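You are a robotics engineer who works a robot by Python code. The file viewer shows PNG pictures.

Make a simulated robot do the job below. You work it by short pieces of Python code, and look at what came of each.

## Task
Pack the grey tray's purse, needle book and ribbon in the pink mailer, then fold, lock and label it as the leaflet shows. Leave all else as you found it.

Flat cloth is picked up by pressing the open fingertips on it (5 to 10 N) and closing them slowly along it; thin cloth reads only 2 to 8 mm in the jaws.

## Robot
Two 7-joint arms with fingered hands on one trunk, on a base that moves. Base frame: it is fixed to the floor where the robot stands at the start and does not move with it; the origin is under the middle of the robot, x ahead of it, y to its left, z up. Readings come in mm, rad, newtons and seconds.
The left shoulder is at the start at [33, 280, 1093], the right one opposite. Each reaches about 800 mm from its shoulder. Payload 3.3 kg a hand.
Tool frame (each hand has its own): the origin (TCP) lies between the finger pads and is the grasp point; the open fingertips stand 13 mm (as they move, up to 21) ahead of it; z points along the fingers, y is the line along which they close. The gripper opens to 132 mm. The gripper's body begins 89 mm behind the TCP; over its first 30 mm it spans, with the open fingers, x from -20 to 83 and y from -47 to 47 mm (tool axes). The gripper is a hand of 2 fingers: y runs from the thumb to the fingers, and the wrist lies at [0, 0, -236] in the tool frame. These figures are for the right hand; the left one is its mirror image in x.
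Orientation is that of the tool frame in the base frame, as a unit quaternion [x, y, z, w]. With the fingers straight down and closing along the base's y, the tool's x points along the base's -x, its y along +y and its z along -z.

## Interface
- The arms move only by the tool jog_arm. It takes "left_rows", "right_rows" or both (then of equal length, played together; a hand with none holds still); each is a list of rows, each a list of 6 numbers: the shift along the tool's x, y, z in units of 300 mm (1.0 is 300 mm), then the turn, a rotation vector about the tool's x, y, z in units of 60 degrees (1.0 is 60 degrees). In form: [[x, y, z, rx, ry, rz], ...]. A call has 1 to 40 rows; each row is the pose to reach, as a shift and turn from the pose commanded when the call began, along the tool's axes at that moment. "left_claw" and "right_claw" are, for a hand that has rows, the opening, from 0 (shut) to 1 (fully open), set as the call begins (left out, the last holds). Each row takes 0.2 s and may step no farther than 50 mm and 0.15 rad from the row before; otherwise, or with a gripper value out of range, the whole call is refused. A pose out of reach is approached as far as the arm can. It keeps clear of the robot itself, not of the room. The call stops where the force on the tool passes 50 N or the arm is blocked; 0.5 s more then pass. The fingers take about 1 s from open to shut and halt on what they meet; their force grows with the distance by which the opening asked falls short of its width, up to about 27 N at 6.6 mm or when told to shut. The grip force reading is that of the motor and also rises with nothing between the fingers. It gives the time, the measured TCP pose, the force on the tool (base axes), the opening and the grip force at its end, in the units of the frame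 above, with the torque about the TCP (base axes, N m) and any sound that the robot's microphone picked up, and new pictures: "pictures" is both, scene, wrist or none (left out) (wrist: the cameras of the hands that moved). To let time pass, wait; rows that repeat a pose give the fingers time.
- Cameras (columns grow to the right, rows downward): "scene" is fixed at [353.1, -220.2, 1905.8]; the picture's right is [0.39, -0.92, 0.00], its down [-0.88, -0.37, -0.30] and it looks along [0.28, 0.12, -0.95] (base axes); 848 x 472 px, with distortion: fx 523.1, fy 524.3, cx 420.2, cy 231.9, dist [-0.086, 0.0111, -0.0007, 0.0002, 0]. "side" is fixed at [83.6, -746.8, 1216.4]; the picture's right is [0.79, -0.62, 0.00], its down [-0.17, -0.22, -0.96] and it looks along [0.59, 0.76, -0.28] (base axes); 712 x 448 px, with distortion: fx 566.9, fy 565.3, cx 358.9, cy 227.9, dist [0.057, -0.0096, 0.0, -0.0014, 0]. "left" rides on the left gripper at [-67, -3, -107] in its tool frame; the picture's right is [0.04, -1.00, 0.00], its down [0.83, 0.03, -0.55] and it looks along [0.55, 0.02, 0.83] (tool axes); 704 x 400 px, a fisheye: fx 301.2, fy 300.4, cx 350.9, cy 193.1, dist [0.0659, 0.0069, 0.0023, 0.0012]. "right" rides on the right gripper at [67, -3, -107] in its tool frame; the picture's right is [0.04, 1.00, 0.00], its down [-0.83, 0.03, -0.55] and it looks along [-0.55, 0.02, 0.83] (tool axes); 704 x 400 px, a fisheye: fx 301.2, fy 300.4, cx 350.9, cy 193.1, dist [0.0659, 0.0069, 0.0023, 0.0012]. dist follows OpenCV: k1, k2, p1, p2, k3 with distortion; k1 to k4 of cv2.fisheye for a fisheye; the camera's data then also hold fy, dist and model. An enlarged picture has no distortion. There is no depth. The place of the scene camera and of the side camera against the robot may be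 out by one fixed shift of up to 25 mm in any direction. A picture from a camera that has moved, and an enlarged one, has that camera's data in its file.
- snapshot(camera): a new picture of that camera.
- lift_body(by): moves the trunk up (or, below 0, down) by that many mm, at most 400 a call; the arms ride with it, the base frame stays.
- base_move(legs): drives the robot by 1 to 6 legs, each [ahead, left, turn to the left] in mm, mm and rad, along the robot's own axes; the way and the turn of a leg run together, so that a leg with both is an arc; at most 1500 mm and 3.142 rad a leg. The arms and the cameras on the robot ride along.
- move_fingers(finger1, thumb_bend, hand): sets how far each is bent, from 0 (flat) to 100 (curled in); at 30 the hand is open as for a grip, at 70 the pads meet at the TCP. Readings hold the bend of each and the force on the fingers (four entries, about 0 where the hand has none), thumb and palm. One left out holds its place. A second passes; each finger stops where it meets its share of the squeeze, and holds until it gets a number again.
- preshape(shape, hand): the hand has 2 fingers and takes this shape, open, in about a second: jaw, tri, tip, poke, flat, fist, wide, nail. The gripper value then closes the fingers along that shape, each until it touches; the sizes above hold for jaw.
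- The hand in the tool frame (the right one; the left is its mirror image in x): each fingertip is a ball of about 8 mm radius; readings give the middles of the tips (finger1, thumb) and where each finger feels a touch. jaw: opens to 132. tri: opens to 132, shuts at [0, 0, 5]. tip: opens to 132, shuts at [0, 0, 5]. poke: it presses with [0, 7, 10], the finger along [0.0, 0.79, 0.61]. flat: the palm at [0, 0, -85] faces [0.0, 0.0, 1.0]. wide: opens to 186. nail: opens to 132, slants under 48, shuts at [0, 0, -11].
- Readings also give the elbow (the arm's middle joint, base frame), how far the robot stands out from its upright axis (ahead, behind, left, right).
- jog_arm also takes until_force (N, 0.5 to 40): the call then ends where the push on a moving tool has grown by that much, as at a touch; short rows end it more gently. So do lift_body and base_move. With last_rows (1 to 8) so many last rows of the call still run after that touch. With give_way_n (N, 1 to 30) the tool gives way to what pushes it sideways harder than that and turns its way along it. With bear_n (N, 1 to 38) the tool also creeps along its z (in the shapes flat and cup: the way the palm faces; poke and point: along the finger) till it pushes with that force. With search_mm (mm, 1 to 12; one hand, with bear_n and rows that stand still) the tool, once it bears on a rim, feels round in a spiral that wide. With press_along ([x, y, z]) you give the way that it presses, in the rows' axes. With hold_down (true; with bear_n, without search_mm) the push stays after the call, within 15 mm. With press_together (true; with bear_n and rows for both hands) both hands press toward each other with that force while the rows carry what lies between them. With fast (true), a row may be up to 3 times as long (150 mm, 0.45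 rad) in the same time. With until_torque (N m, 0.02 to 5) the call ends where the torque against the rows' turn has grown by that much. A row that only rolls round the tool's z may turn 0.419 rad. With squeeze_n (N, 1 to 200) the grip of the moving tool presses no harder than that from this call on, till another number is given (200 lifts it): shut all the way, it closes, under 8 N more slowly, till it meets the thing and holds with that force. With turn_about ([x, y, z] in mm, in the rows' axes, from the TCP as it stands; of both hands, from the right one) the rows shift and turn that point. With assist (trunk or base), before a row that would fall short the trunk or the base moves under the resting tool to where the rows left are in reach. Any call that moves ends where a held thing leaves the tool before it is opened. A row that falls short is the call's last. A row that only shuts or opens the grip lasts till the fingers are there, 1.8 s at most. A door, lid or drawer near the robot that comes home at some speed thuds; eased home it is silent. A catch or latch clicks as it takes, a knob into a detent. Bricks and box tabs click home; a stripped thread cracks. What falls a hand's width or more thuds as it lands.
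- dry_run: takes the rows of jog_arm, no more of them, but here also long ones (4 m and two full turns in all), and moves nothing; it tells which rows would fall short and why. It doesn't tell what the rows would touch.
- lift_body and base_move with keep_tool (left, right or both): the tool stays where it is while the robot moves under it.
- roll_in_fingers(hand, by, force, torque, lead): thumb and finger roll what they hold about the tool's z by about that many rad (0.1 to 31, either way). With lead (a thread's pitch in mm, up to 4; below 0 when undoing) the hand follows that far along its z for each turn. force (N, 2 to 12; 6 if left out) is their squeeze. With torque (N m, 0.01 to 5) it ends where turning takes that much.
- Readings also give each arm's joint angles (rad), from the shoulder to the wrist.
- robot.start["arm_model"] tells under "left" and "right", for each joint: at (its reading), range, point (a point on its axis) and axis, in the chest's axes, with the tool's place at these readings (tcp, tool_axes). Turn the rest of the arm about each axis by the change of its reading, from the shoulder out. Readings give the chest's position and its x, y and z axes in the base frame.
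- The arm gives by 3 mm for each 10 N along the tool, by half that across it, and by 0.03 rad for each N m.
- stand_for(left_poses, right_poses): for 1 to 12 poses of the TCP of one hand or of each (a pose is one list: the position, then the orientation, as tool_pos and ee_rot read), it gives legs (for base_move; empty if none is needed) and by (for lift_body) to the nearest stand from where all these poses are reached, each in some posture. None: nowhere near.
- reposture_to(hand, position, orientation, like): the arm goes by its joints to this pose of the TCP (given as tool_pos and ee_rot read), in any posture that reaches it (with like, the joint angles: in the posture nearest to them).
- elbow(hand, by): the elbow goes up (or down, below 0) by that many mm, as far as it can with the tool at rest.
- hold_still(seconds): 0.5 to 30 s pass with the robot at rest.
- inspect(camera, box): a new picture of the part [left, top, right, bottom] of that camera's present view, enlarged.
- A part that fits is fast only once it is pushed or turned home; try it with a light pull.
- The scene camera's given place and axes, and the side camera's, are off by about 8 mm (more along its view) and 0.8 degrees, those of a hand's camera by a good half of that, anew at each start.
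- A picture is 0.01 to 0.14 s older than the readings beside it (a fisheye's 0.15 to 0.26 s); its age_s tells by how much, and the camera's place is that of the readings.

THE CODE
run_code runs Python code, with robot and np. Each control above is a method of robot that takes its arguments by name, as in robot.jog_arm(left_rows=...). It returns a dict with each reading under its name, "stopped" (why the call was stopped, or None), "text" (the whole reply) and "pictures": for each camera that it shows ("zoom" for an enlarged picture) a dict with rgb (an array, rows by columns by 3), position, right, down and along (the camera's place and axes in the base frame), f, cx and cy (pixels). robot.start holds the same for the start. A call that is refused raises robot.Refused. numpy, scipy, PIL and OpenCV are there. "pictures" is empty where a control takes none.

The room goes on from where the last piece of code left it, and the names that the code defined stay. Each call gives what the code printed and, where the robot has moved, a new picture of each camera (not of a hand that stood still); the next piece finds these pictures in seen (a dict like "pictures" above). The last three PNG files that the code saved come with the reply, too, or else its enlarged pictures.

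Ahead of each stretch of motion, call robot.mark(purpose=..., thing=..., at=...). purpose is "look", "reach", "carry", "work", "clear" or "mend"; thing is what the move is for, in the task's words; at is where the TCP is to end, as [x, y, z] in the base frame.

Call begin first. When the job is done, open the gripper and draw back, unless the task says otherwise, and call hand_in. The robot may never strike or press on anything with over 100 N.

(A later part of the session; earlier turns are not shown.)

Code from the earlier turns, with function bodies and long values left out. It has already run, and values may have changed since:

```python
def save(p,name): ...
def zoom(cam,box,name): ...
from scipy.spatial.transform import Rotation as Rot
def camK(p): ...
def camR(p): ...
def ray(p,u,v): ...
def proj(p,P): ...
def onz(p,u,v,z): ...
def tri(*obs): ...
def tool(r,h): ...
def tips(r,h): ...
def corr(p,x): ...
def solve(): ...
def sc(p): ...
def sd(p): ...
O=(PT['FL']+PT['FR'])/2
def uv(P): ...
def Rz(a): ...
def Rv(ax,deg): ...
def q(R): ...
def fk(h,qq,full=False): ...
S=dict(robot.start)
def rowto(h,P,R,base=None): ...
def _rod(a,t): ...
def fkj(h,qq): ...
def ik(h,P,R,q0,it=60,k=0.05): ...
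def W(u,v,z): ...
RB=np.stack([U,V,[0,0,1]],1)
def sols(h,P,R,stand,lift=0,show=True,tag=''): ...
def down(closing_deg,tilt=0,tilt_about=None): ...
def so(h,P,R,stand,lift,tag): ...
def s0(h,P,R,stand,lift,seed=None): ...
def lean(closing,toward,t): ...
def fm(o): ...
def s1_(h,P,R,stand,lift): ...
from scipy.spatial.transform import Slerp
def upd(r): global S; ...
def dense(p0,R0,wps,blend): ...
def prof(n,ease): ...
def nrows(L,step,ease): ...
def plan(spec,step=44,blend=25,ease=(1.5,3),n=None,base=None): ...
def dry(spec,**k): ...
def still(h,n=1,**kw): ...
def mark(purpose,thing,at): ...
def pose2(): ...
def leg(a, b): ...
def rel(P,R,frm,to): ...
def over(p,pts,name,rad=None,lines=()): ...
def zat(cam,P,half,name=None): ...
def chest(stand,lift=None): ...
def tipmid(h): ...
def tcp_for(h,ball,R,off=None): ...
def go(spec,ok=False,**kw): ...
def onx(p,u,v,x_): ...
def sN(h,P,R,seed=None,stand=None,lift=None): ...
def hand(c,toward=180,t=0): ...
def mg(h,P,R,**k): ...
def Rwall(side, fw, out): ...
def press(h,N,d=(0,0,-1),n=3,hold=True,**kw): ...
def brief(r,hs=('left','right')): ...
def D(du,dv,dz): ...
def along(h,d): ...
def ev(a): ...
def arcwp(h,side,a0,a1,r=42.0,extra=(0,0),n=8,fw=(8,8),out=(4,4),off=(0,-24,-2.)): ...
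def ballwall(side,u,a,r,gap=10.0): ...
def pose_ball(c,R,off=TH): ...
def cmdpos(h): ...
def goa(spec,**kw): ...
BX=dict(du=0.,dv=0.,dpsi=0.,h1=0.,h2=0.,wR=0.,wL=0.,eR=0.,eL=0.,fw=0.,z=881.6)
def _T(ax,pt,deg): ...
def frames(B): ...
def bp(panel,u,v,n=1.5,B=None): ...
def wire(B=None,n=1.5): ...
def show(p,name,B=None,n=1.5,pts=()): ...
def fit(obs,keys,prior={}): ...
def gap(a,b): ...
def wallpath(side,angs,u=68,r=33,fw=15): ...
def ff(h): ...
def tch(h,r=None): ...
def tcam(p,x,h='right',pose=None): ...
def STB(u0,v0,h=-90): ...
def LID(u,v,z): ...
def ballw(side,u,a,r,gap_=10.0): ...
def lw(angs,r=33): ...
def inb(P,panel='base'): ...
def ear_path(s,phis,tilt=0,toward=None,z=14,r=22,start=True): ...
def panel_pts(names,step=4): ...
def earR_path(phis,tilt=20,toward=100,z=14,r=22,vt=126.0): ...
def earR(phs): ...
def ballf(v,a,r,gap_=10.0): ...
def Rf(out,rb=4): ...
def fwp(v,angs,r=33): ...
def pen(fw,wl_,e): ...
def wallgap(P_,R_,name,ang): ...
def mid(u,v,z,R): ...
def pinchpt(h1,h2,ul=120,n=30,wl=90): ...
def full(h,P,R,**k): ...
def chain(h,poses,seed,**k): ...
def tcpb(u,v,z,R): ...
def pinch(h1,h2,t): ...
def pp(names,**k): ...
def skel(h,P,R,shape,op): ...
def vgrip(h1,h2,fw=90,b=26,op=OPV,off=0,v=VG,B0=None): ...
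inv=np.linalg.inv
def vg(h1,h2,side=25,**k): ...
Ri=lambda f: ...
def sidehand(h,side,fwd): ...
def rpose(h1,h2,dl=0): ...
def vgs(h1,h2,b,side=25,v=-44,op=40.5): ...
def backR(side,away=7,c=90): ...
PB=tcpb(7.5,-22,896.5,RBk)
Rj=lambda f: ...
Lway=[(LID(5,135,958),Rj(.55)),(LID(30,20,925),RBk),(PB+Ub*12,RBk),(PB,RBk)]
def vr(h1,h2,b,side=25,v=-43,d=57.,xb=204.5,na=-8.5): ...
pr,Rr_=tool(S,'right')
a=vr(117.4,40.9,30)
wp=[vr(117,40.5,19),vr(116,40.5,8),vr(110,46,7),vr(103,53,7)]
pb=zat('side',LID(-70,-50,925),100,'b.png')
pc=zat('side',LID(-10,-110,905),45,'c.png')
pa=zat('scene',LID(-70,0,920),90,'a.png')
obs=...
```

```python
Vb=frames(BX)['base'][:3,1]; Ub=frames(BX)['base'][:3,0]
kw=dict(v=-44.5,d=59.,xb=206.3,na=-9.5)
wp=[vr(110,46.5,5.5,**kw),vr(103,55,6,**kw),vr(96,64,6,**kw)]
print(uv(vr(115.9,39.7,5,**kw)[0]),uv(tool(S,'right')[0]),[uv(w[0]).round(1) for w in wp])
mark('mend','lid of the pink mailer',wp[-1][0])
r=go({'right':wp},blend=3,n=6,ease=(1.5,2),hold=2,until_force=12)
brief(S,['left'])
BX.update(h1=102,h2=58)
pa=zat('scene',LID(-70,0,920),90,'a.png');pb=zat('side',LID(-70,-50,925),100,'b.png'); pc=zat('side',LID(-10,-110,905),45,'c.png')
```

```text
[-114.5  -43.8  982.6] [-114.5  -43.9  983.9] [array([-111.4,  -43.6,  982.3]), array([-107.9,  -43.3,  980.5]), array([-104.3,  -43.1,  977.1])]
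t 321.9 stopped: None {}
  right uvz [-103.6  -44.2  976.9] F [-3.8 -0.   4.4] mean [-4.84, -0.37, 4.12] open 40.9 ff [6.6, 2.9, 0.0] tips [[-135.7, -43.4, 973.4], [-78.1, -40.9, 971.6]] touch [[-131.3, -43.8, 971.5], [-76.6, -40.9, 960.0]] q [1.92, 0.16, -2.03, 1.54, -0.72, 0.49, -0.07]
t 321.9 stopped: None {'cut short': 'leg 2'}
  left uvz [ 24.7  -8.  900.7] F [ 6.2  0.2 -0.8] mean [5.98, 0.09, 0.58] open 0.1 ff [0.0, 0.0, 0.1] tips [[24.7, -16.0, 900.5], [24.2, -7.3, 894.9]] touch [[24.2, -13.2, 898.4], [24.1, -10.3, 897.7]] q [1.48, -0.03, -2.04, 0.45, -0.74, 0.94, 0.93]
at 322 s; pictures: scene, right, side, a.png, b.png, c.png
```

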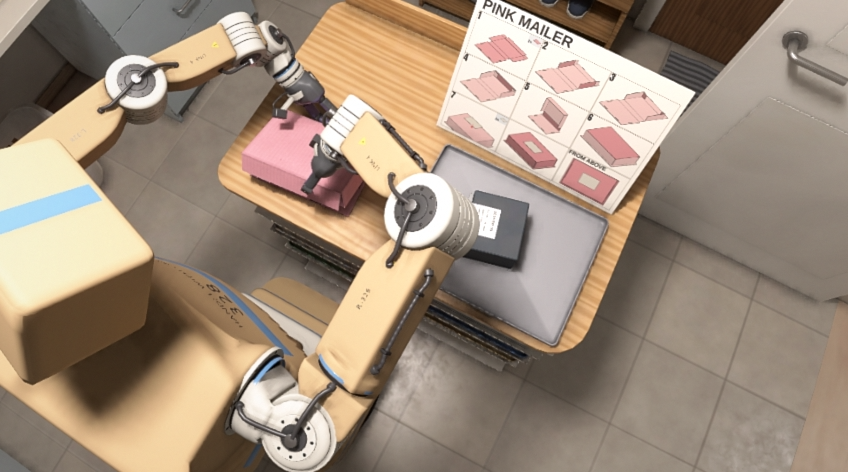

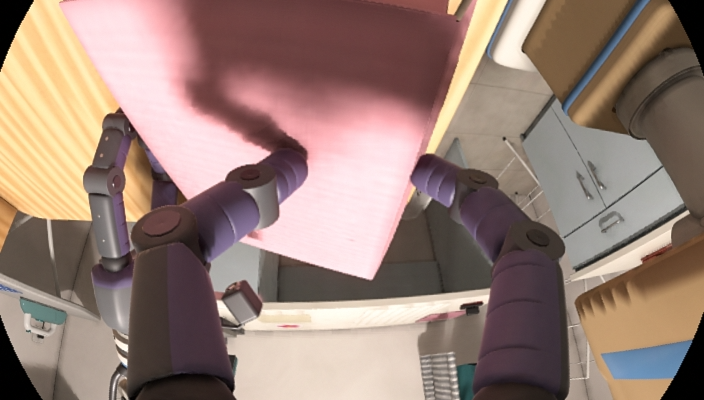

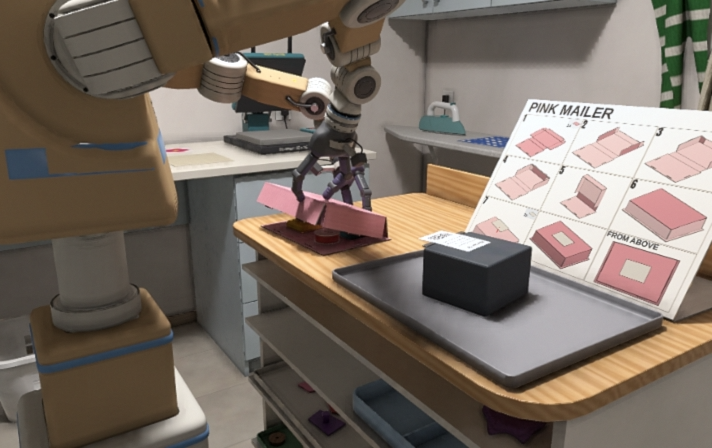

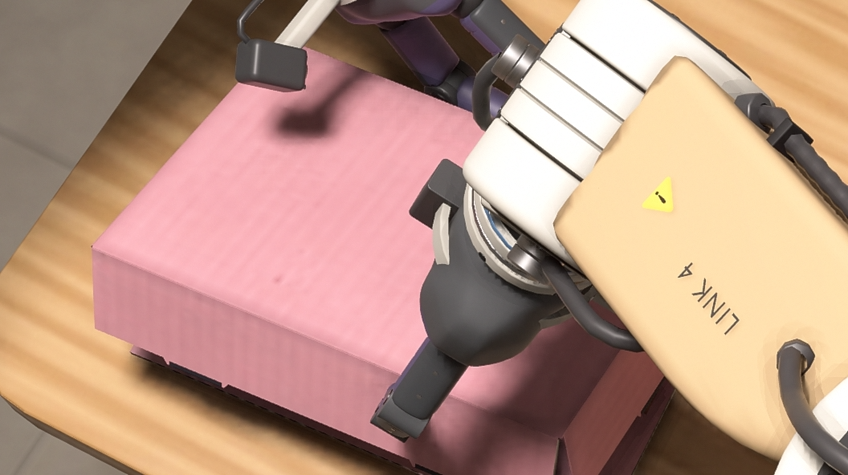

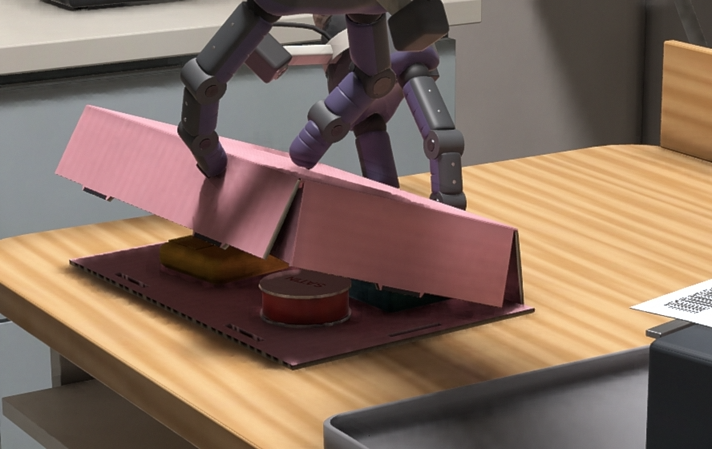

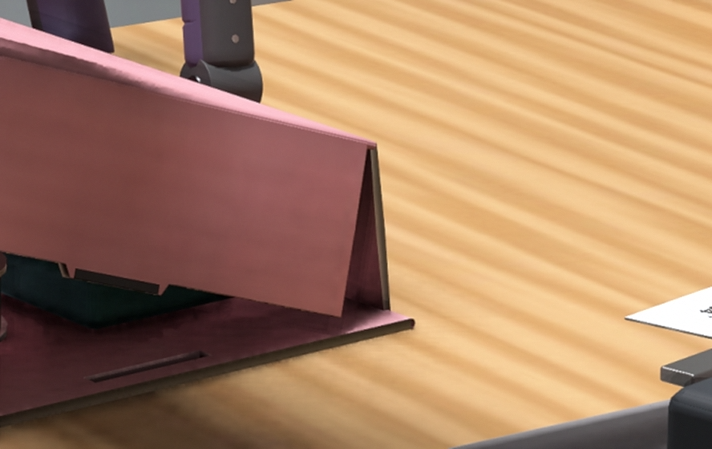

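```python
obs=[(pb,(291,364),('base',-160.6,-119.7,1.5)),(pb,(69,260),('base',-160.6,119.7,1.5)),(pc,(413,319),('base',0,-119.7,1.5)),(pc,(149,366.5),('base',-76.5,-111,1.5)),(pa,(130,353),('base',-160.6,119.7,1.5)),
     (pc,(373,146),('spine',45,-110.5,0)),(pa,(93,246),('lid',195.5,111.3,-1.5)),(pa,(95,328),('front',239,110.7,-1.5)),(pa,(561,437),('lid',195.5,-111.3,-1)),
     (pb,(88,105),('lid',195.5,111.3,-1.5)),(pb,(55,173),('front',239,110.7,-1.5)),(pb,(264,258),('front',239,-110.7,-1.5)),(pb,(293,263),('wR',193,-153.8,-1.5)),(pc,(341,318),('wR',47.5,-153.8,-1.5)),(pb,(303,180),('lid',195.5,-111.3,-1))]
fit(obs,['du','dv','dpsi','h1','h2','fw','wR'])
print([inb(t,'lid').round(1) for t in tips(S,'right')], inb(bp('wR',47.5,-153.8,0)), [inb(t,'spine').round(1) for t in tips(S,'left')])
sk=skel('left',*tool(S,'left'),'jaw',0)
for h1 in (95,90,87): print(h1,gap(sk,pp(['spine'],h1=h1))[:2])
```

```text
{'du': 20.0, 'dv': 12.5, 'dpsi': 4.4, 'h1': 97.7, 'h2': 63.0, 'fw': 78.9, 'wR': 81.6} res mm [1.0, 0.6, -0.5, -0.7, -0.4, -0.1, -0.6, 0.2, 0.0, -0.3, -0.1, 0.5, 0.1, -0.6, 0.6, 0.4, 0.3, -0.3, -0.1, -0.8, -0.1, 0.0, -0.2, 0.3, -0.2, 1.1, 0.1, -0.3, -0.2, -0.6]
[array([205.8, -43.7,   5.4]), array([150.8, -45.6, -11.9])] [ -22.3 -117.5    5.7] [array([ 19.2, -28.8,  -5. ]), array([ 13.6, -20. ,  -4.5])]
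95 (-5.2, 21)
90 (-6.3, 0)
87 (-7.7, 5)
at 322 s; pictures: none, as the robot has not moved
```

```python
Vb=frames(BX)['base'][:3,1]; Ub=frames(BX)['base'][:3,0]
pr,Rr_=tool(S,'right'); Th=np.eye(4); Th[:3,:3]=Rr_; Th[:3,3]=pr; Trel=inv(frames(BX)['lid'])@Th
wp=[rpose(94,70),rpose(91.5,77),rpose(90,83.5)]
mark('work','lid of the pink mailer',wp[-1][0])
r=go({'right':wp},blend=3,n=6,ease=(1.5,2),hold=2,until_force=7)
brief(S,['left'])
BX.update(h1=90.5,h2=83)
pa=zat('scene',LID(-70,0,920),90,'a.png');pb=zat('side',LID(-80,-50,915),100,'b.png'); pc=zat('side',LID(-40,-110,905),50,'c.png')
```

```text
t 323.8 stopped: None {}
  right uvz [-106.5  -44.3  948.6] F [-5.9 -1.3  3.3] mean [-6.5, -1.13, 2.4] open 41.3 ff [6.5, 3.0, 0.0] tips [[-138.9, -43.2, 938.5], [-82.2, -40.4, 948.7]] touch [[-133.1, -42.5, 936.9], [-78.9, -41.4, 938.3]] q [1.88, 0.21, -2.05, 1.79, -0.66, 0.09, -0.06]
t 323.8 stopped: None {'cut short': 'leg 2'}
  left uvz [ 24.9  -7.6 900.7] F [7.2 0.  0.3] mean [6.99, 0.78, -0.03] open 0.1 ff [0.7, 0.2, 0.0] tips [[24.9, -15.6, 900.5], [24.5, -6.9, 894.9]] touch [[19.2, -20.0, 922.9], None] q [1.48, -0.04, -2.04, 0.45, -0.74, 0.95, 0.93]
at 324 s; pictures: scene, right, side, a.png, b.png, c.png
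```

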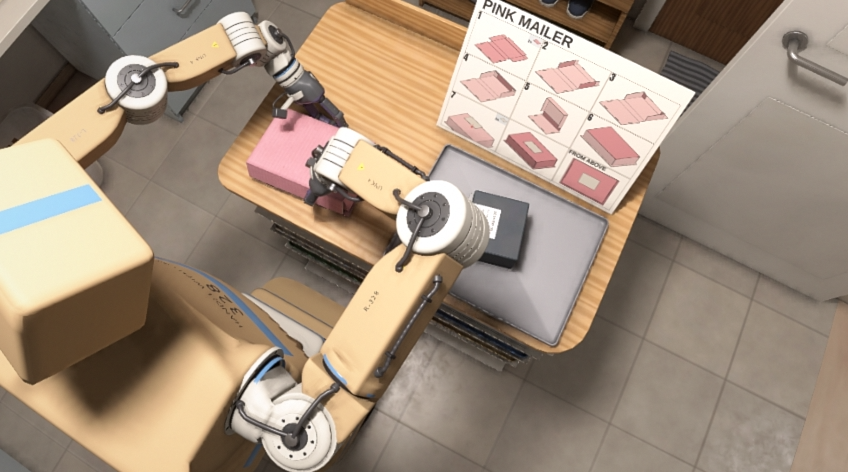

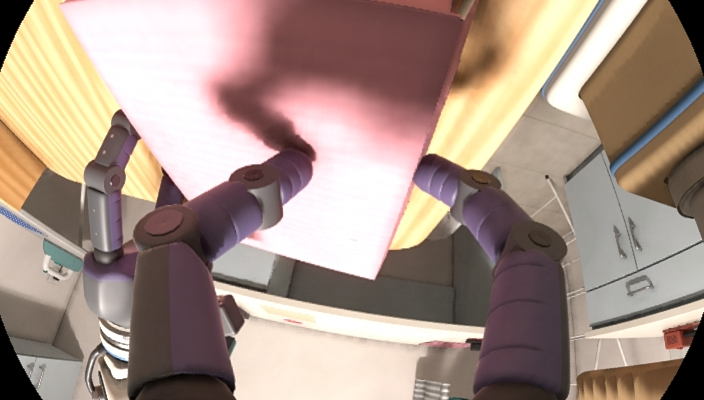

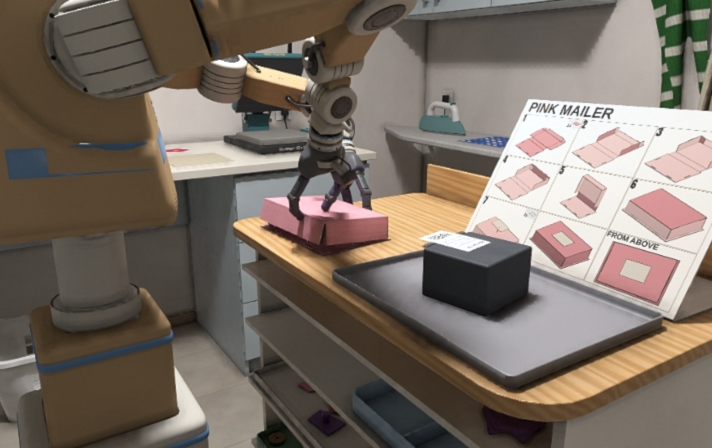

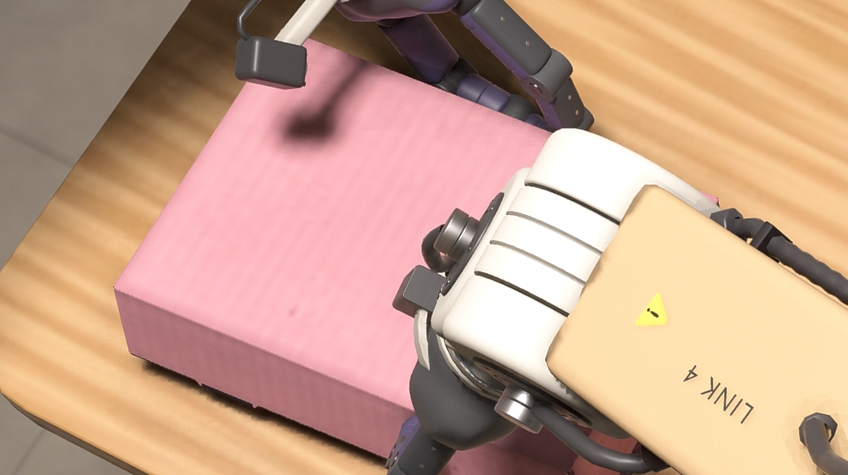

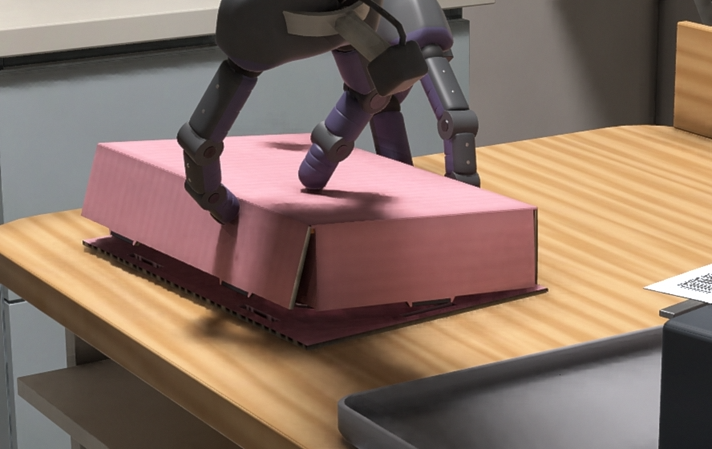

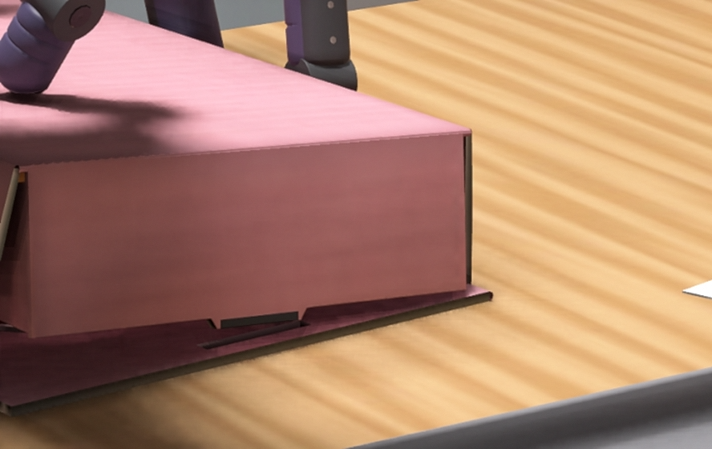

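```python
obs=[(pb,(307,346),('base',-160.6,-119.7,1.5)),(pb,(83,241),('base',-160.6,119.7,1.5)),(pc,(491,292),('base',0,-119.7,1.5)),(pc,(254,335),('base',-76.5,-111,1.5)),(pa,(131,355),('base',-160.6,119.7,1.5)),
     (pc,(468,133),('spine',45,-110.5,0)),(pa,(114,287),('lid',195.5,111.3,-1.5)),(pa,(129,352),('front',239,110.7,-1.5)),
     (pb,(98,143),('lid',195.5,111.3,-1.5)),(pb,(80,214),('front',239,110.7,-1.5)),(pb,(289,309),('front',239,-110.7,-1.5)),(pc,(31,338),('wR',193,-153.8,-1.5)),(pc,(467,289),('wR',47.5,-153.8,-1.5)),(pc,(19,168),('lid',195.5,-111.3,-1))]
fit(obs,['du','dv','dpsi','h1','h2','fw','wR'])
print([inb(t,'lid').round(1) for t in tips(S,'right')], 'side tab',inb(bp('wR',106.5,-157.3,0)),inb(bp('wR',133.5,-157.3,0)),'front tab',inb(bp('front',242.3,-60,0)))
pd=zat('side',LID(-76,-115,890),22,'a.png'); pe=zat('side',LID(-155,-50,895),30,'b.png')
```

```text
{'du': 19.1, 'dv': 12.0, 'dpsi': 4.6, 'h1': 92.3, 'h2': 81.7, 'fw': 79.0, 'wR': 81.5} res mm [0.2, -0.1, -0.7, -0.7, -0.2, 0.0, -0.3, 0.3, -0.2, -0.9, -0.3, 0.6, 0.3, -0.1, 0.6, 0.7, 0.1, -0.8, 0.1, 0.9, -0.2, 0.3, 0.5, -0.4, -0.4, 0.2, 0.3, -0.4]
[array([205.6, -42.3,   4. ]), array([150.2, -44.1, -12.1])] side tab [ -67.7 -118.1    6.1] [ -94.5 -118.1    8.9] front tab [-165.2  -60.    15.9]
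at 324 s; pictures: a.png, b.png
```

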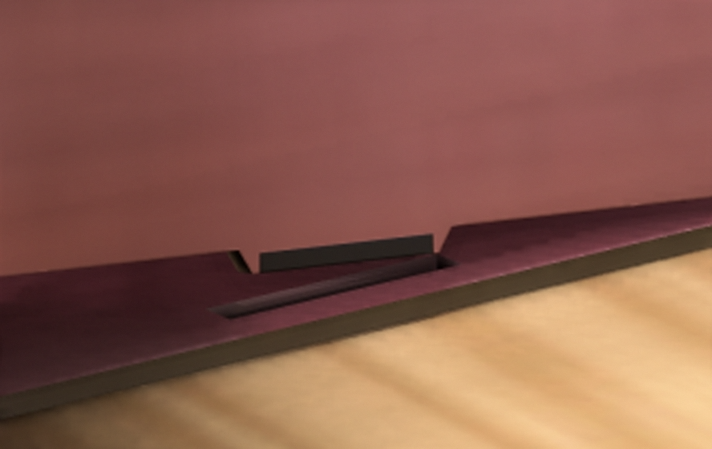

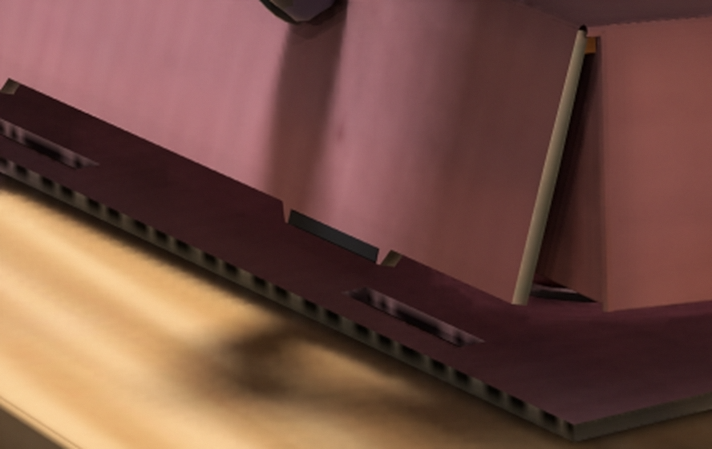

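```python
pr,Rr_=tool(S,'right'); Th=np.eye(4); Th[:3,:3]=Rr_; Th[:3,3]=pr; Trel=inv(frames(BX)['lid'])@Th
wp=[rpose(92,85),rpose(91.7,88.5),rpose(91.5,91)]
mark('work','lid of the pink mailer',wp[-1][0])
r=go({'right':wp},blend=2,n=8,ease=(1,1),hold=1,until_force=7)
print([l for l in r['text'].split('\n') if 'sound' in l or 'click' in l or 'hear' in l])
brief(S,['left'])
BX.update(h1=92,h2=86.5)
pb=zat('side',LID(-80,-50,915),100,'a.png'); pd=zat('side',LID(-76,-115,890),22,'b.png'); pe=zat('side',LID(-155,-50,895),30,'c.png')
```

```text
t 325.7 stopped: stopped in row 7 (right hand): the force on the tool changed by as much as was asked; the commanded pose now lies on the row's line, as far along as the tool got {}
  right uvz [-110.   -43.1  939.4] F [-4.8 -0.6  3.8]  open 39.9 ff [5.3, 3.3, 0.1] tips [[-140.0, -43.1, 928.3], [-85.8, -39.1, 941.8]] touch [[-133.0, -42.8, 926.1], [-80.6, -39.6, 931.8]] q [1.88, 0.22, -2.08, 1.88, -0.61, -0.07, -0.06]
[]
t 325.7 stopped: stopped in row 7 (right hand): the force on the tool changed by as much as was asked; the commanded pose now lies on the row's line, as far along as the tool got {'cut short': 'leg 2'}
  left uvz [ 26.7  -6.8 901.5] F [ 3.5  0.5 -0.5] mean [6.99, 0.78, -0.03] open 0.1 ff [0.5, 0.1, 0.0] tips [[26.7, -14.8, 901.3], [26.3, -6.1, 895.7]] touch [[20.4, -19.3, 922.8], None] q [1.48, -0.04, -2.05, 0.44, -0.73, 0.96, 0.93]
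at 326 s; pictures: scene, right, side, a.png, b.png, c.png
```

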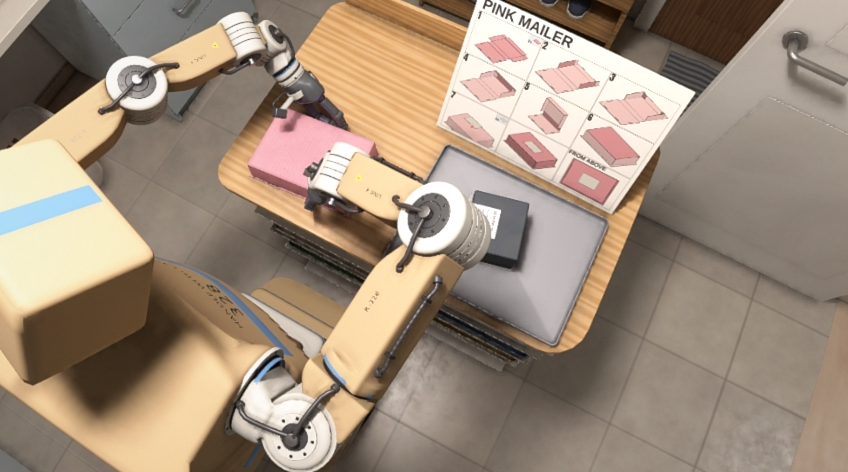

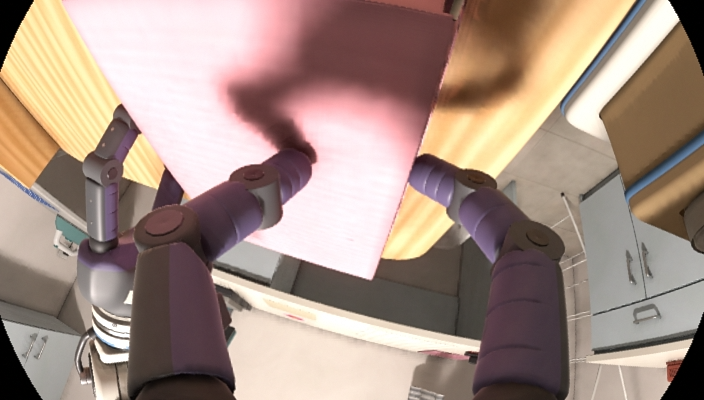

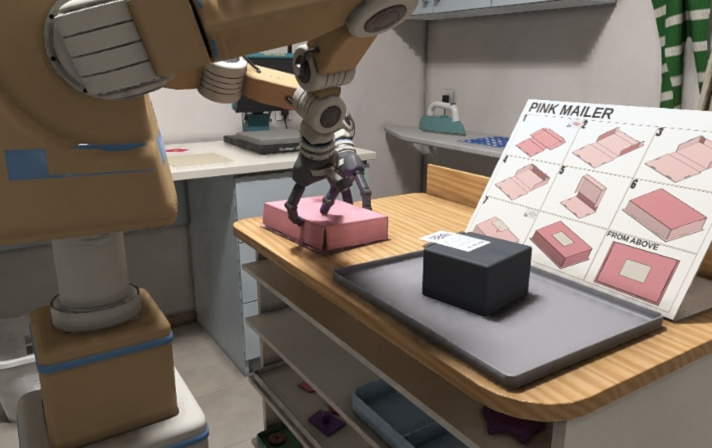

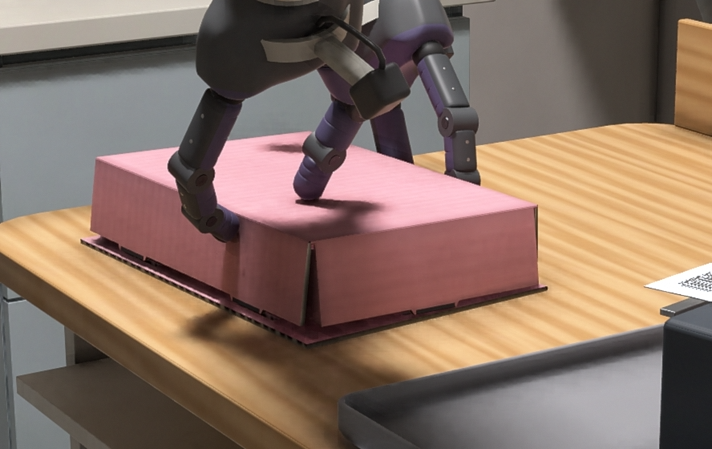

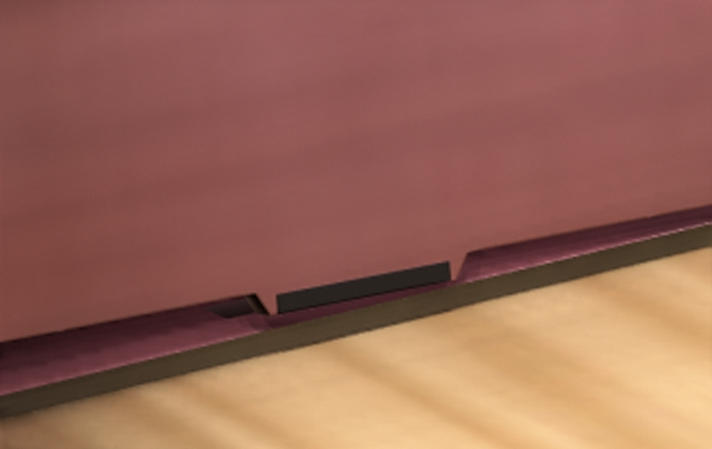

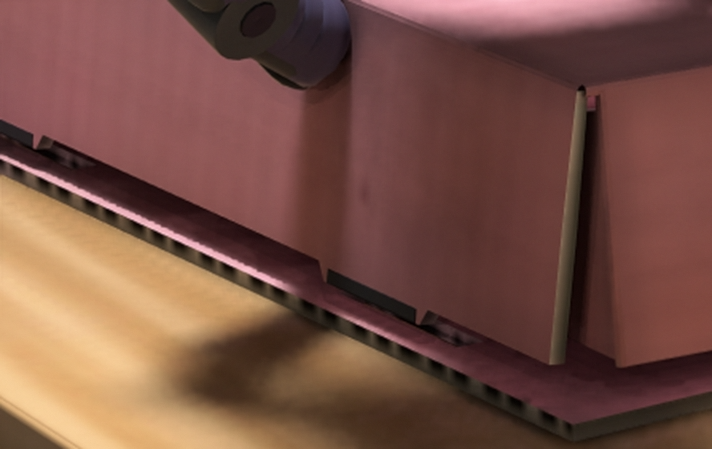

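```python
pa=zat('scene',LID(-70,0,920),90,'a.png')
obs=[(pb,(307,345),('base',-160.6,-119.7,1.5)),(pb,(81,239),('base',-160.6,119.7,1.5)),(pb,(547,287),('base',0,-119.7,1.5)),(pe,(573,424),('base',-160.6,-119.7,1.5)),
     (pb,(536,206),('spine',45,-110.5,0)),(pb,(96,157),('lid',195.5,111.3,-1.5)),(pb,(91,228),('front',239,110.7,-1.5)),(pe,(550,364),('front',239,-110.7,-1.5)),(pe,(619,368),('wR',193,-153.8,-1.5)),(pb,(537,283),('wR',47.5,-153.8,-1.5)),(pe,(581,88),('lid',195.5,-111.3,-1))]
fit(obs,['du','dv','dpsi','h1','h2','fw','wR'],prior={'dv':(12,1)})
print([inb(t,'lid').round(1) for t in tips(S,'right')], 'side tab',inb(bp('wR',106.5,-157.3,0)),inb(bp('wR',133.5,-157.3,0)),'front tab',inb(bp('front',242.3,-60,0)))
show(pa,'a.png')
```

```text
{'du': 19.0, 'dv': 12.5, 'dpsi': 4.7, 'h1': 92.1, 'h2': 85.5, 'fw': 86.0, 'wR': 82.5} res mm [-0.1, -0.3, -0.2, -0.5, 0.0, -0.2, -0.0, 0.2, -0.3, 1.1, 0.4, -0.9, -0.1, 1.3, 0.2, 0.4, -0.3, -0.6, 0.2, 1.2, 0.5, -0.2, 0.5]
[array([206.3, -42.4,   4.2]), array([152.5, -42.9, -11.6])] side tab [ -65.  -117.3    1.9] [ -92.  -117.3    3. ] front tab [-157.2  -60.     4.7]
at 326 s; pictures: a.png
```

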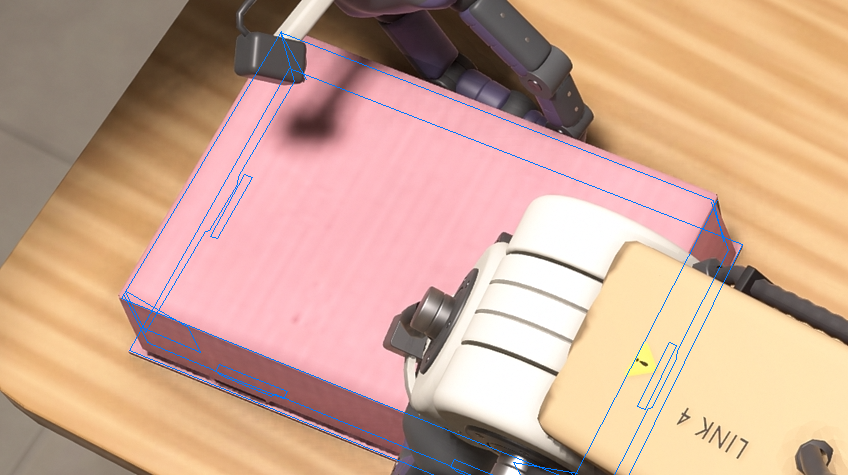

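```python
Vb=frames(BX)['base'][:3,1]; Ub=frames(BX)['base'][:3,0]; Zb=np.array([0,0,1.])
def two(h,T,F,w):
    "pose with the thumb's ball at T and the finger's at F; w is the wished direction of the wrist"
    y=(F-T)/np.linalg.norm(F-T); z=-(w-y*(w@y)); z/=np.linalg.norm(z); R=np.column_stack([np.cross(y,z),y,z]); return (T+F)/2-5*z,R,np.linalg.norm(F-T)-16
Tl=LID(-48,129,896.5); Fl=LID(-100,86,946)
PV,RV,opv=two('left',Tl,Fl,-0.1*Ub+.68*Vb+.72*Zb); print(uv(PV),np.round(frames(BX)['base'][:3,:3].T@RV,2),opv)
boxC=panel_pts(['spine','lid','wL','wR','front','base'],5)
pl,Rl=tool(S,'left'); sl=Slerp([0,1],Rot.from_matrix([Rl,RV])); Rj=lambda f: sl([f]).as_matrix()[0]
Lw1=[(pl+Ub*10+Zb*10+Vb*6,Rl),(LID(15,50,950),Rj(.15))]
Lw2=[(LID(-25,125,965),Rj(.65)),(PV+Vb*14+Zb*14,RV),(PV,RV)]
ss,PP,QQ=dense(pl,Rl,Lw1+Lw2,12); qq=S['left_joint angles']; Rsk=skel('right',*tool(S,'right'),'jaw',40)
for i in np.linspace(0,len(ss)-1,14).astype(int):
    R=Rot.from_quat(QQ[i]).as_matrix(); sk=skel('left',PP[i],R,'jaw',0 if ss[i]<95 else opv); qq,m=sN('left',PP[i],R,seed=qq)
    print(round(ss[i]),inb(PP[i]).round(),gap(sk,boxC)[:2],gap(sk,Rsk)[0],round(m,2),'low',round((sk[0][:,2]-sk[1]).min()))
r=dry({'left':Lw1+Lw2},blend=12)
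```

```text
[-63.9 117.4 924.5] [[ 0.8 -0.6  0. ]
 [-0.4 -0.5 -0.8]
 [ 0.5  0.6 -0.7]] 67.6854228644392
0 [  6. -20.  21.] (-2.7, 21) 96.6 0.39 low 884
23 [16. -7. 35.] (6.4, 2) 106.6 0.36 low 897
47 [16. 13. 47.] (6.5, 0) 110.7 0.44 low 910
70 [15. 33. 59.] (8.0, 21) 118.3 0.51 low 922
94 [13. 52. 69.] (12.2, 21) 127.1 0.56 low 932
117 [ 6. 68. 73.] (4.7, 21) 114.5 0.62 low 913
140 [-3. 83. 76.] (-0.6, 21) 118.2 0.67 low 916
164 [-11.  98.  79.] (2.5, 21) 124.5 0.7 low 919
187 [-19. 114.  82.] (16.5, 21) 133.1 0.72 low 923
210 [-29. 124.  82.] (25.7, 21) 138.1 0.74 low 923
234 [-43. 125.  74.] (24.2, 21) 132.4 0.78 low 916
258 [-57. 125.  67.] (23.4, 21) 128.2 0.81 low 909
281 [-71. 124.  58.] (20.4, 21) 125.2 0.83 low 902
305 [-74. 111.  44.] (6.1, 21) 111.2 0.86 low 887
10 rows: ['every row is in reach', 'left fingertips at the last pose, as now bent (base frame): [[700.0, 268.0, 924.0], [707.0, 273.0, 919.0]]']
at 326 s; pictures: scene, side
```

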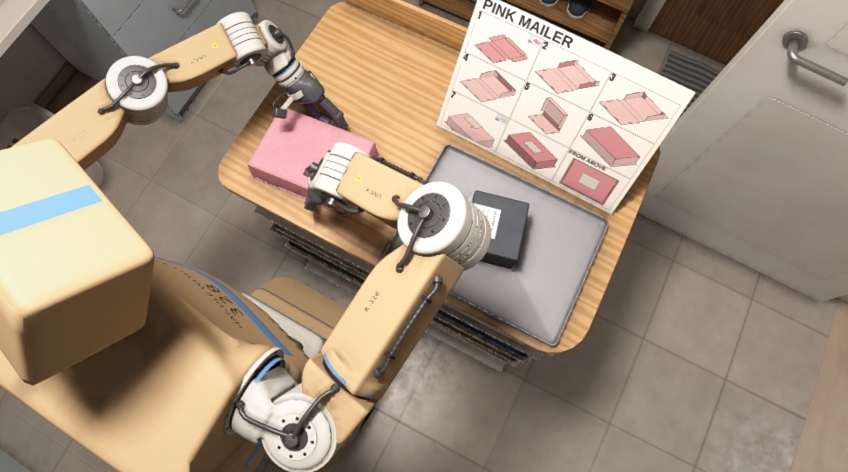

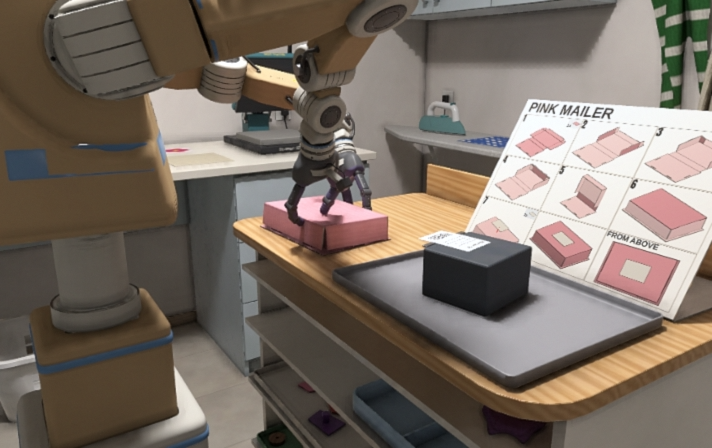

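```python
Lw1=[(pl+Ub*10+Zb*10+Vb*6,Rl),(LID(16,50,940),Rj(.1)),(LID(12,112,955),Rj(.4))]
Lw2=[(LID(-22,138,955),Rj(.75)),(PV+Vb*14+Zb*12,RV),(PV,RV)]
ss,PP,QQ=dense(*Lw1[-1],Lw2,12)
print([gap(skel('left',PP[i],Rot.from_quat(QQ[i]).as_matrix(),'jaw',opv),boxC)[0] for i in np.linspace(0,len(ss)-1,10).astype(int)])
mark('reach','left side wall of the pink mailer',PV)
r=go({'left':Lw1},blend=12,ease=(2,1.2))
r=goa({'left':Lw2},blend=12,ease=(1.2,4),left_claw=opv/132)
brief(S,['right']); print([inb(t).round(1) for t in tips(S,'left')])
pb=zat('side',LID(-80,-50,915),100,'a.png'); show(pb,'a.png',pts=tips(S,'left')+tips(S,'right'))
pw=zat('left',LID(-77,113,884),60,'b.png')
```

```text
[25.7, 26.2, 28.0, 30.8, 34.7, 35.4, 31.4, 25.2, 18.1, 6.1]
t 327.4 stopped: None {}
  left uvz [ 19.2 125.8 953.7] F [-0.8  0.   0. ]  open 0.1 ff [0.0, 0.0, 0.1] tips [[17.7, 117.9, 954.7], [20.2, 126.1, 947.9]]  q [1.59, 0.52, -1.81, 1.01, -0.89, 0.75, 0.52]
t 329.8 stopped: None {}
  left uvz [-63.6 116.9 924.5] F [ 0.1 -0.3  0.6]  open 67.9 ff [0.0, 0.0, 0.1] tips [[-87.1, 89.8, 946.0], [-39.1, 137.4, 896.8]]  q [1.39, 0.87, -1.69, 1.65, -0.62, 0.4, 0.29]
t 329.8 stopped: None {'cut short': 'leg 2'}
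  right uvz [-108.   -42.4  940.5] F [-1.8  0.1  3. ] mean [-6.5, -1.13, 2.4] open 37.3 ff [0.5, 3.2, 0.0] tips [[-133.0, -41.9, 930.0], [-82.4, -38.7, 942.5]] touch [[-127.4, -41.3, 927.8], [-75.9, -37.7, 933.5]] q [1.88, 0.21, -2.08, 1.88, -0.61, -0.08, -0.07]
[array([-99.4,  85.7,  65.2]), array([-47.7, 129.2,  16. ])]
at 330 s; pictures: scene, left, side, a.png, b.png
```

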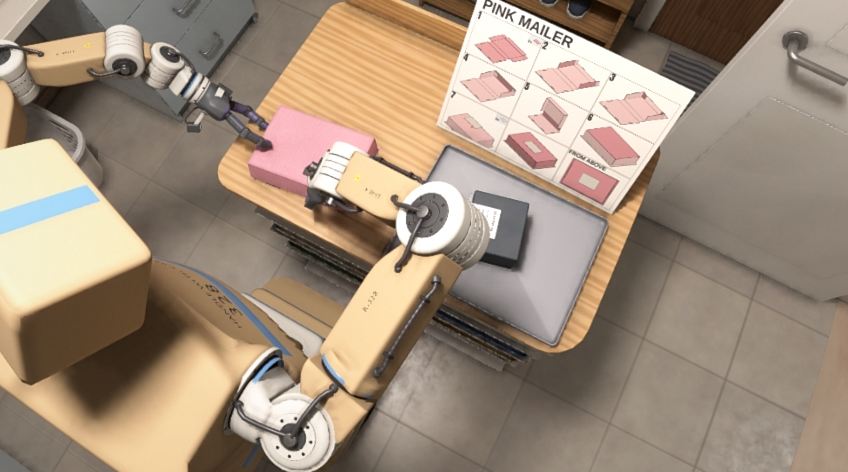

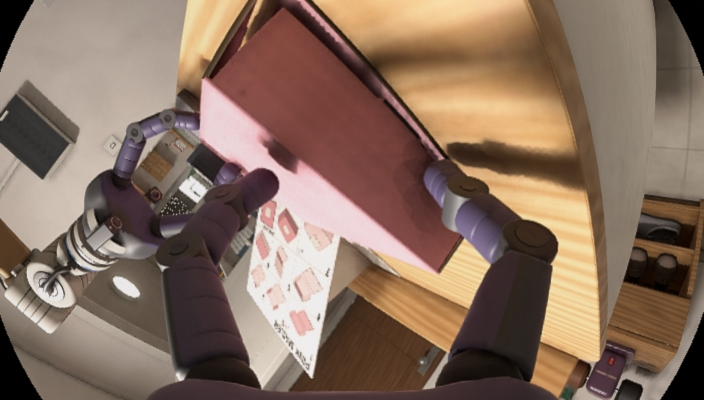

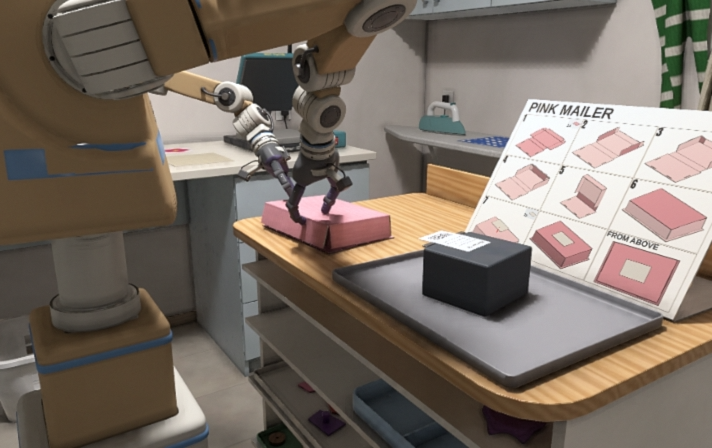

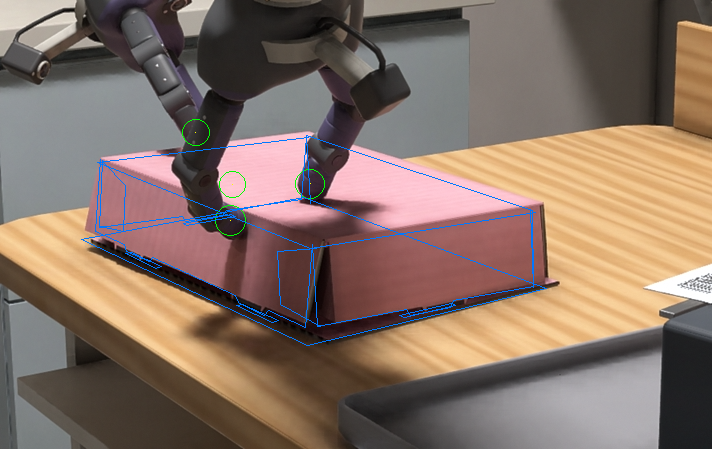

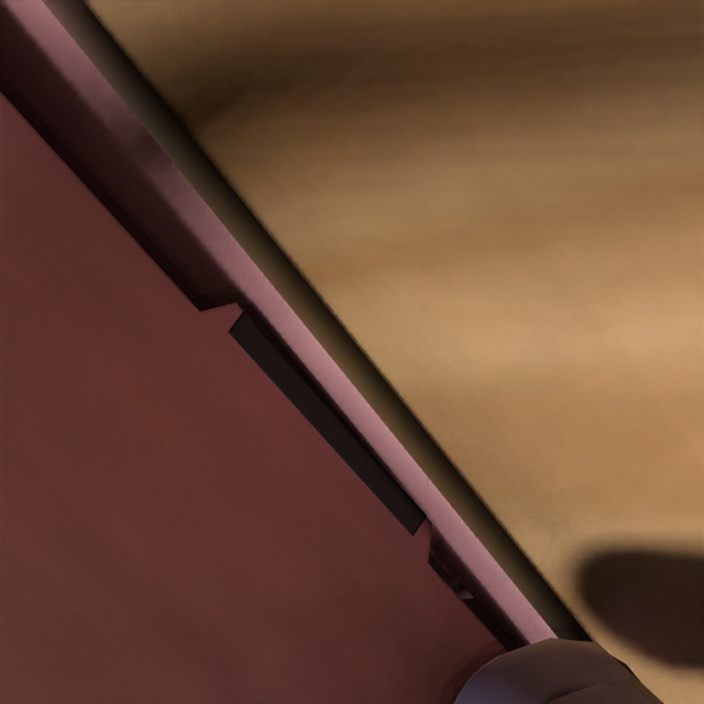

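```python
pa=zat('scene',LID(-70,0,920),90,'a.png'); pb=zat('side',LID(-75,-50,915),100,'b.png'); pc=zat('side',LID(-35,-110,905),50,'c.png')
```

```text
at 330 s; pictures: a.png, b.png, c.png
```

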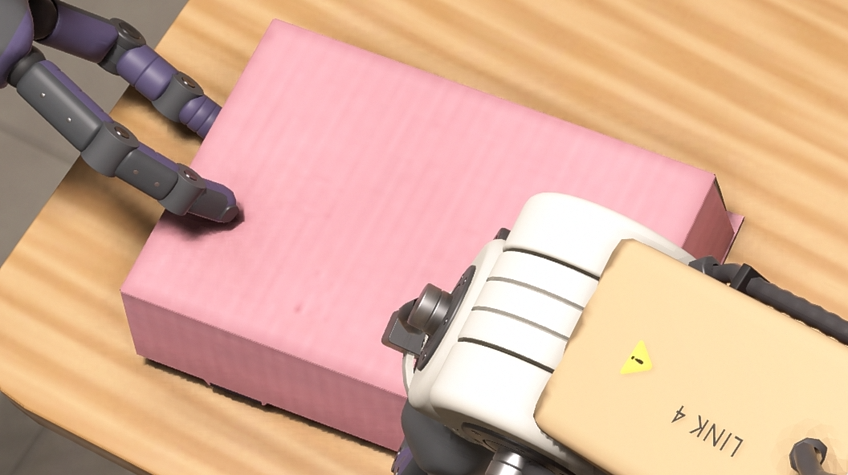

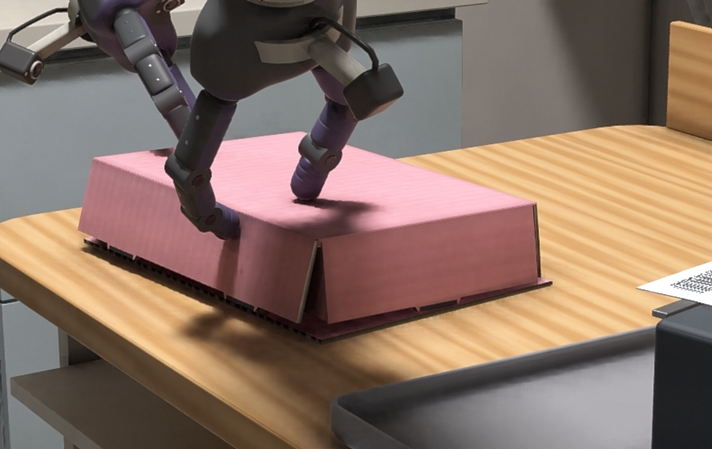

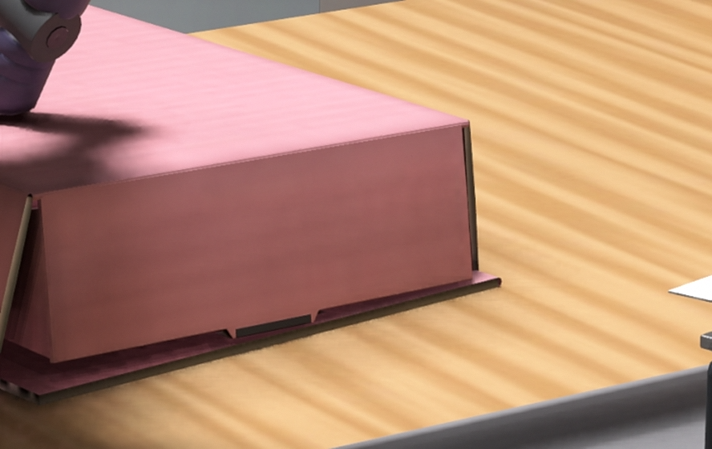

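```python
obs=[(pa,(744,216),('base',0,-119.7,1.5)),(pb,(84,239),('base',-160.6,119.7,1.5)),(pc,(500,278),('base',0,-119.7,1.5)),(pc,(38,396),('base',-160.6,-119.7,1.5)),
     (pc,(466,124),('spine',45,-110.5,0)),(pa,(715,174),('spine',45,-110.5,0)),(pa,(274,20),('lid',45,111.3,-1)),(pa,(121,291),('lid',195.5,111.3,-1.5)),(pa,(137,353),('front',239,110.7,-1.5)),
     (pb,(94,157),('lid',195.5,111.3,-1.5)),(pb,(78,229),('front',239,110.7,-1.5)),(pb,(296,323),('front',239,-110.7,-1.5)),(pc,(52,363),('wR',193,-153.8,-1.5)),(pc,(472,278),('wR',47.5,-153.8,-1.5)),(pc,(30,195),('lid',195.5,-111.3,-1))]
fit(obs,['du','dv','dpsi','h1','h2','fw','wR'])
print([inb(t,'lid').round(1) for t in tips(S,'right')], 'side tab',inb(bp('wR',106.5,-157.3,0)),inb(bp('wR',133.5,-157.3,0)),'front tab',inb(bp('front',242.3,-60,0)))
print([inb(t).round(1) for t in tips(S,'left')])
```

```text
{'du': 28.6, 'dv': 18.7, 'dpsi': 6.4, 'h1': 97.0, 'h2': 80.6, 'fw': 76.0, 'wR': 82.2} res mm [-0.3, 0.2, -0.2, -0.8, -0.2, 0.0, 0.3, -0.2, -0.0, 0.6, -0.7, 1.2, -0.3, -0.2, 0.1, -1.2, 0.5, 0.5, 0.2, -0.4, -0.3, 0.6, 0.2, 0.3, 0.4, -0.4, -0.3, 0.2, 0.7, 0.1]
[array([207. , -42.4,   2.5]), array([156.8, -44.8, -12.2])] side tab [ -68.9 -117.6    1.8] [ -95.8 -117.6    3. ] front tab [-169.1  -60.     6.3]
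[array([-107.1,   83.4,   65.2]), array([-54.1, 125.4,  16. ])]
at 330 s; pictures: none, as the robot has not moved
```

```python
Vb=frames(BX)['base'][:3,1]; Ub=frames(BX)['base'][:3,0]
Tl=LID(-29,127.5,903.5); Fl=LID(-29,80,941)
PV,RV,opv=two('left',Tl,Fl,.62*Vb+.78*Zb-0.08*Ub); print(uv(PV),np.round(frames(BX)['base'][:3,:3].T@RV,2),opv)
boxC=panel_pts(['spine','lid','wL','wR','front','base'],4)
pl,Rl=tool(S,'left'); sl=Slerp([0,1],Rot.from_matrix([Rl,RV])); Rj=lambda f: sl([f]).as_matrix()[0]
Lw=[((pl+PV)/2+Vb*9+Zb*8,Rj(.5)),(PV+Vb*3+Zb*4,RV),(PV,RV)]
ss,PP,QQ=dense(pl,Rl,Lw,8)
for op in(68,opv): print([gap(skel('left',PP[i],Rot.from_quat(QQ[i]).as_matrix(),'jaw',op),boxC)[0] for i in np.linspace(0,len(ss)-1,10).astype(int)])
r=dry({'left':Lw},blend=8)
```

```text
[-12.4 121.7 926.2] [[ 1.   0.   0.1]
 [ 0.1 -0.8 -0.6]
 [ 0.1  0.6 -0.8]] 44.51859218455102
[1.7, 5.9, 10.0, 13.7, 17.4, 19.0, 18.4, 17.7, 17.0, 11.5]
[-3.2, 0.1, 3.6, 7.1, 10.3, 11.4, 10.9, 10.2, 9.3, 5.1]
8 rows: ['every row is in reach', 'left fingertips at the last pose, as now bent (base frame): [[758.0, 240.0, 948.0], [757.0, 306.0, 896.0]]']
at 330 s; pictures: scene, side
```

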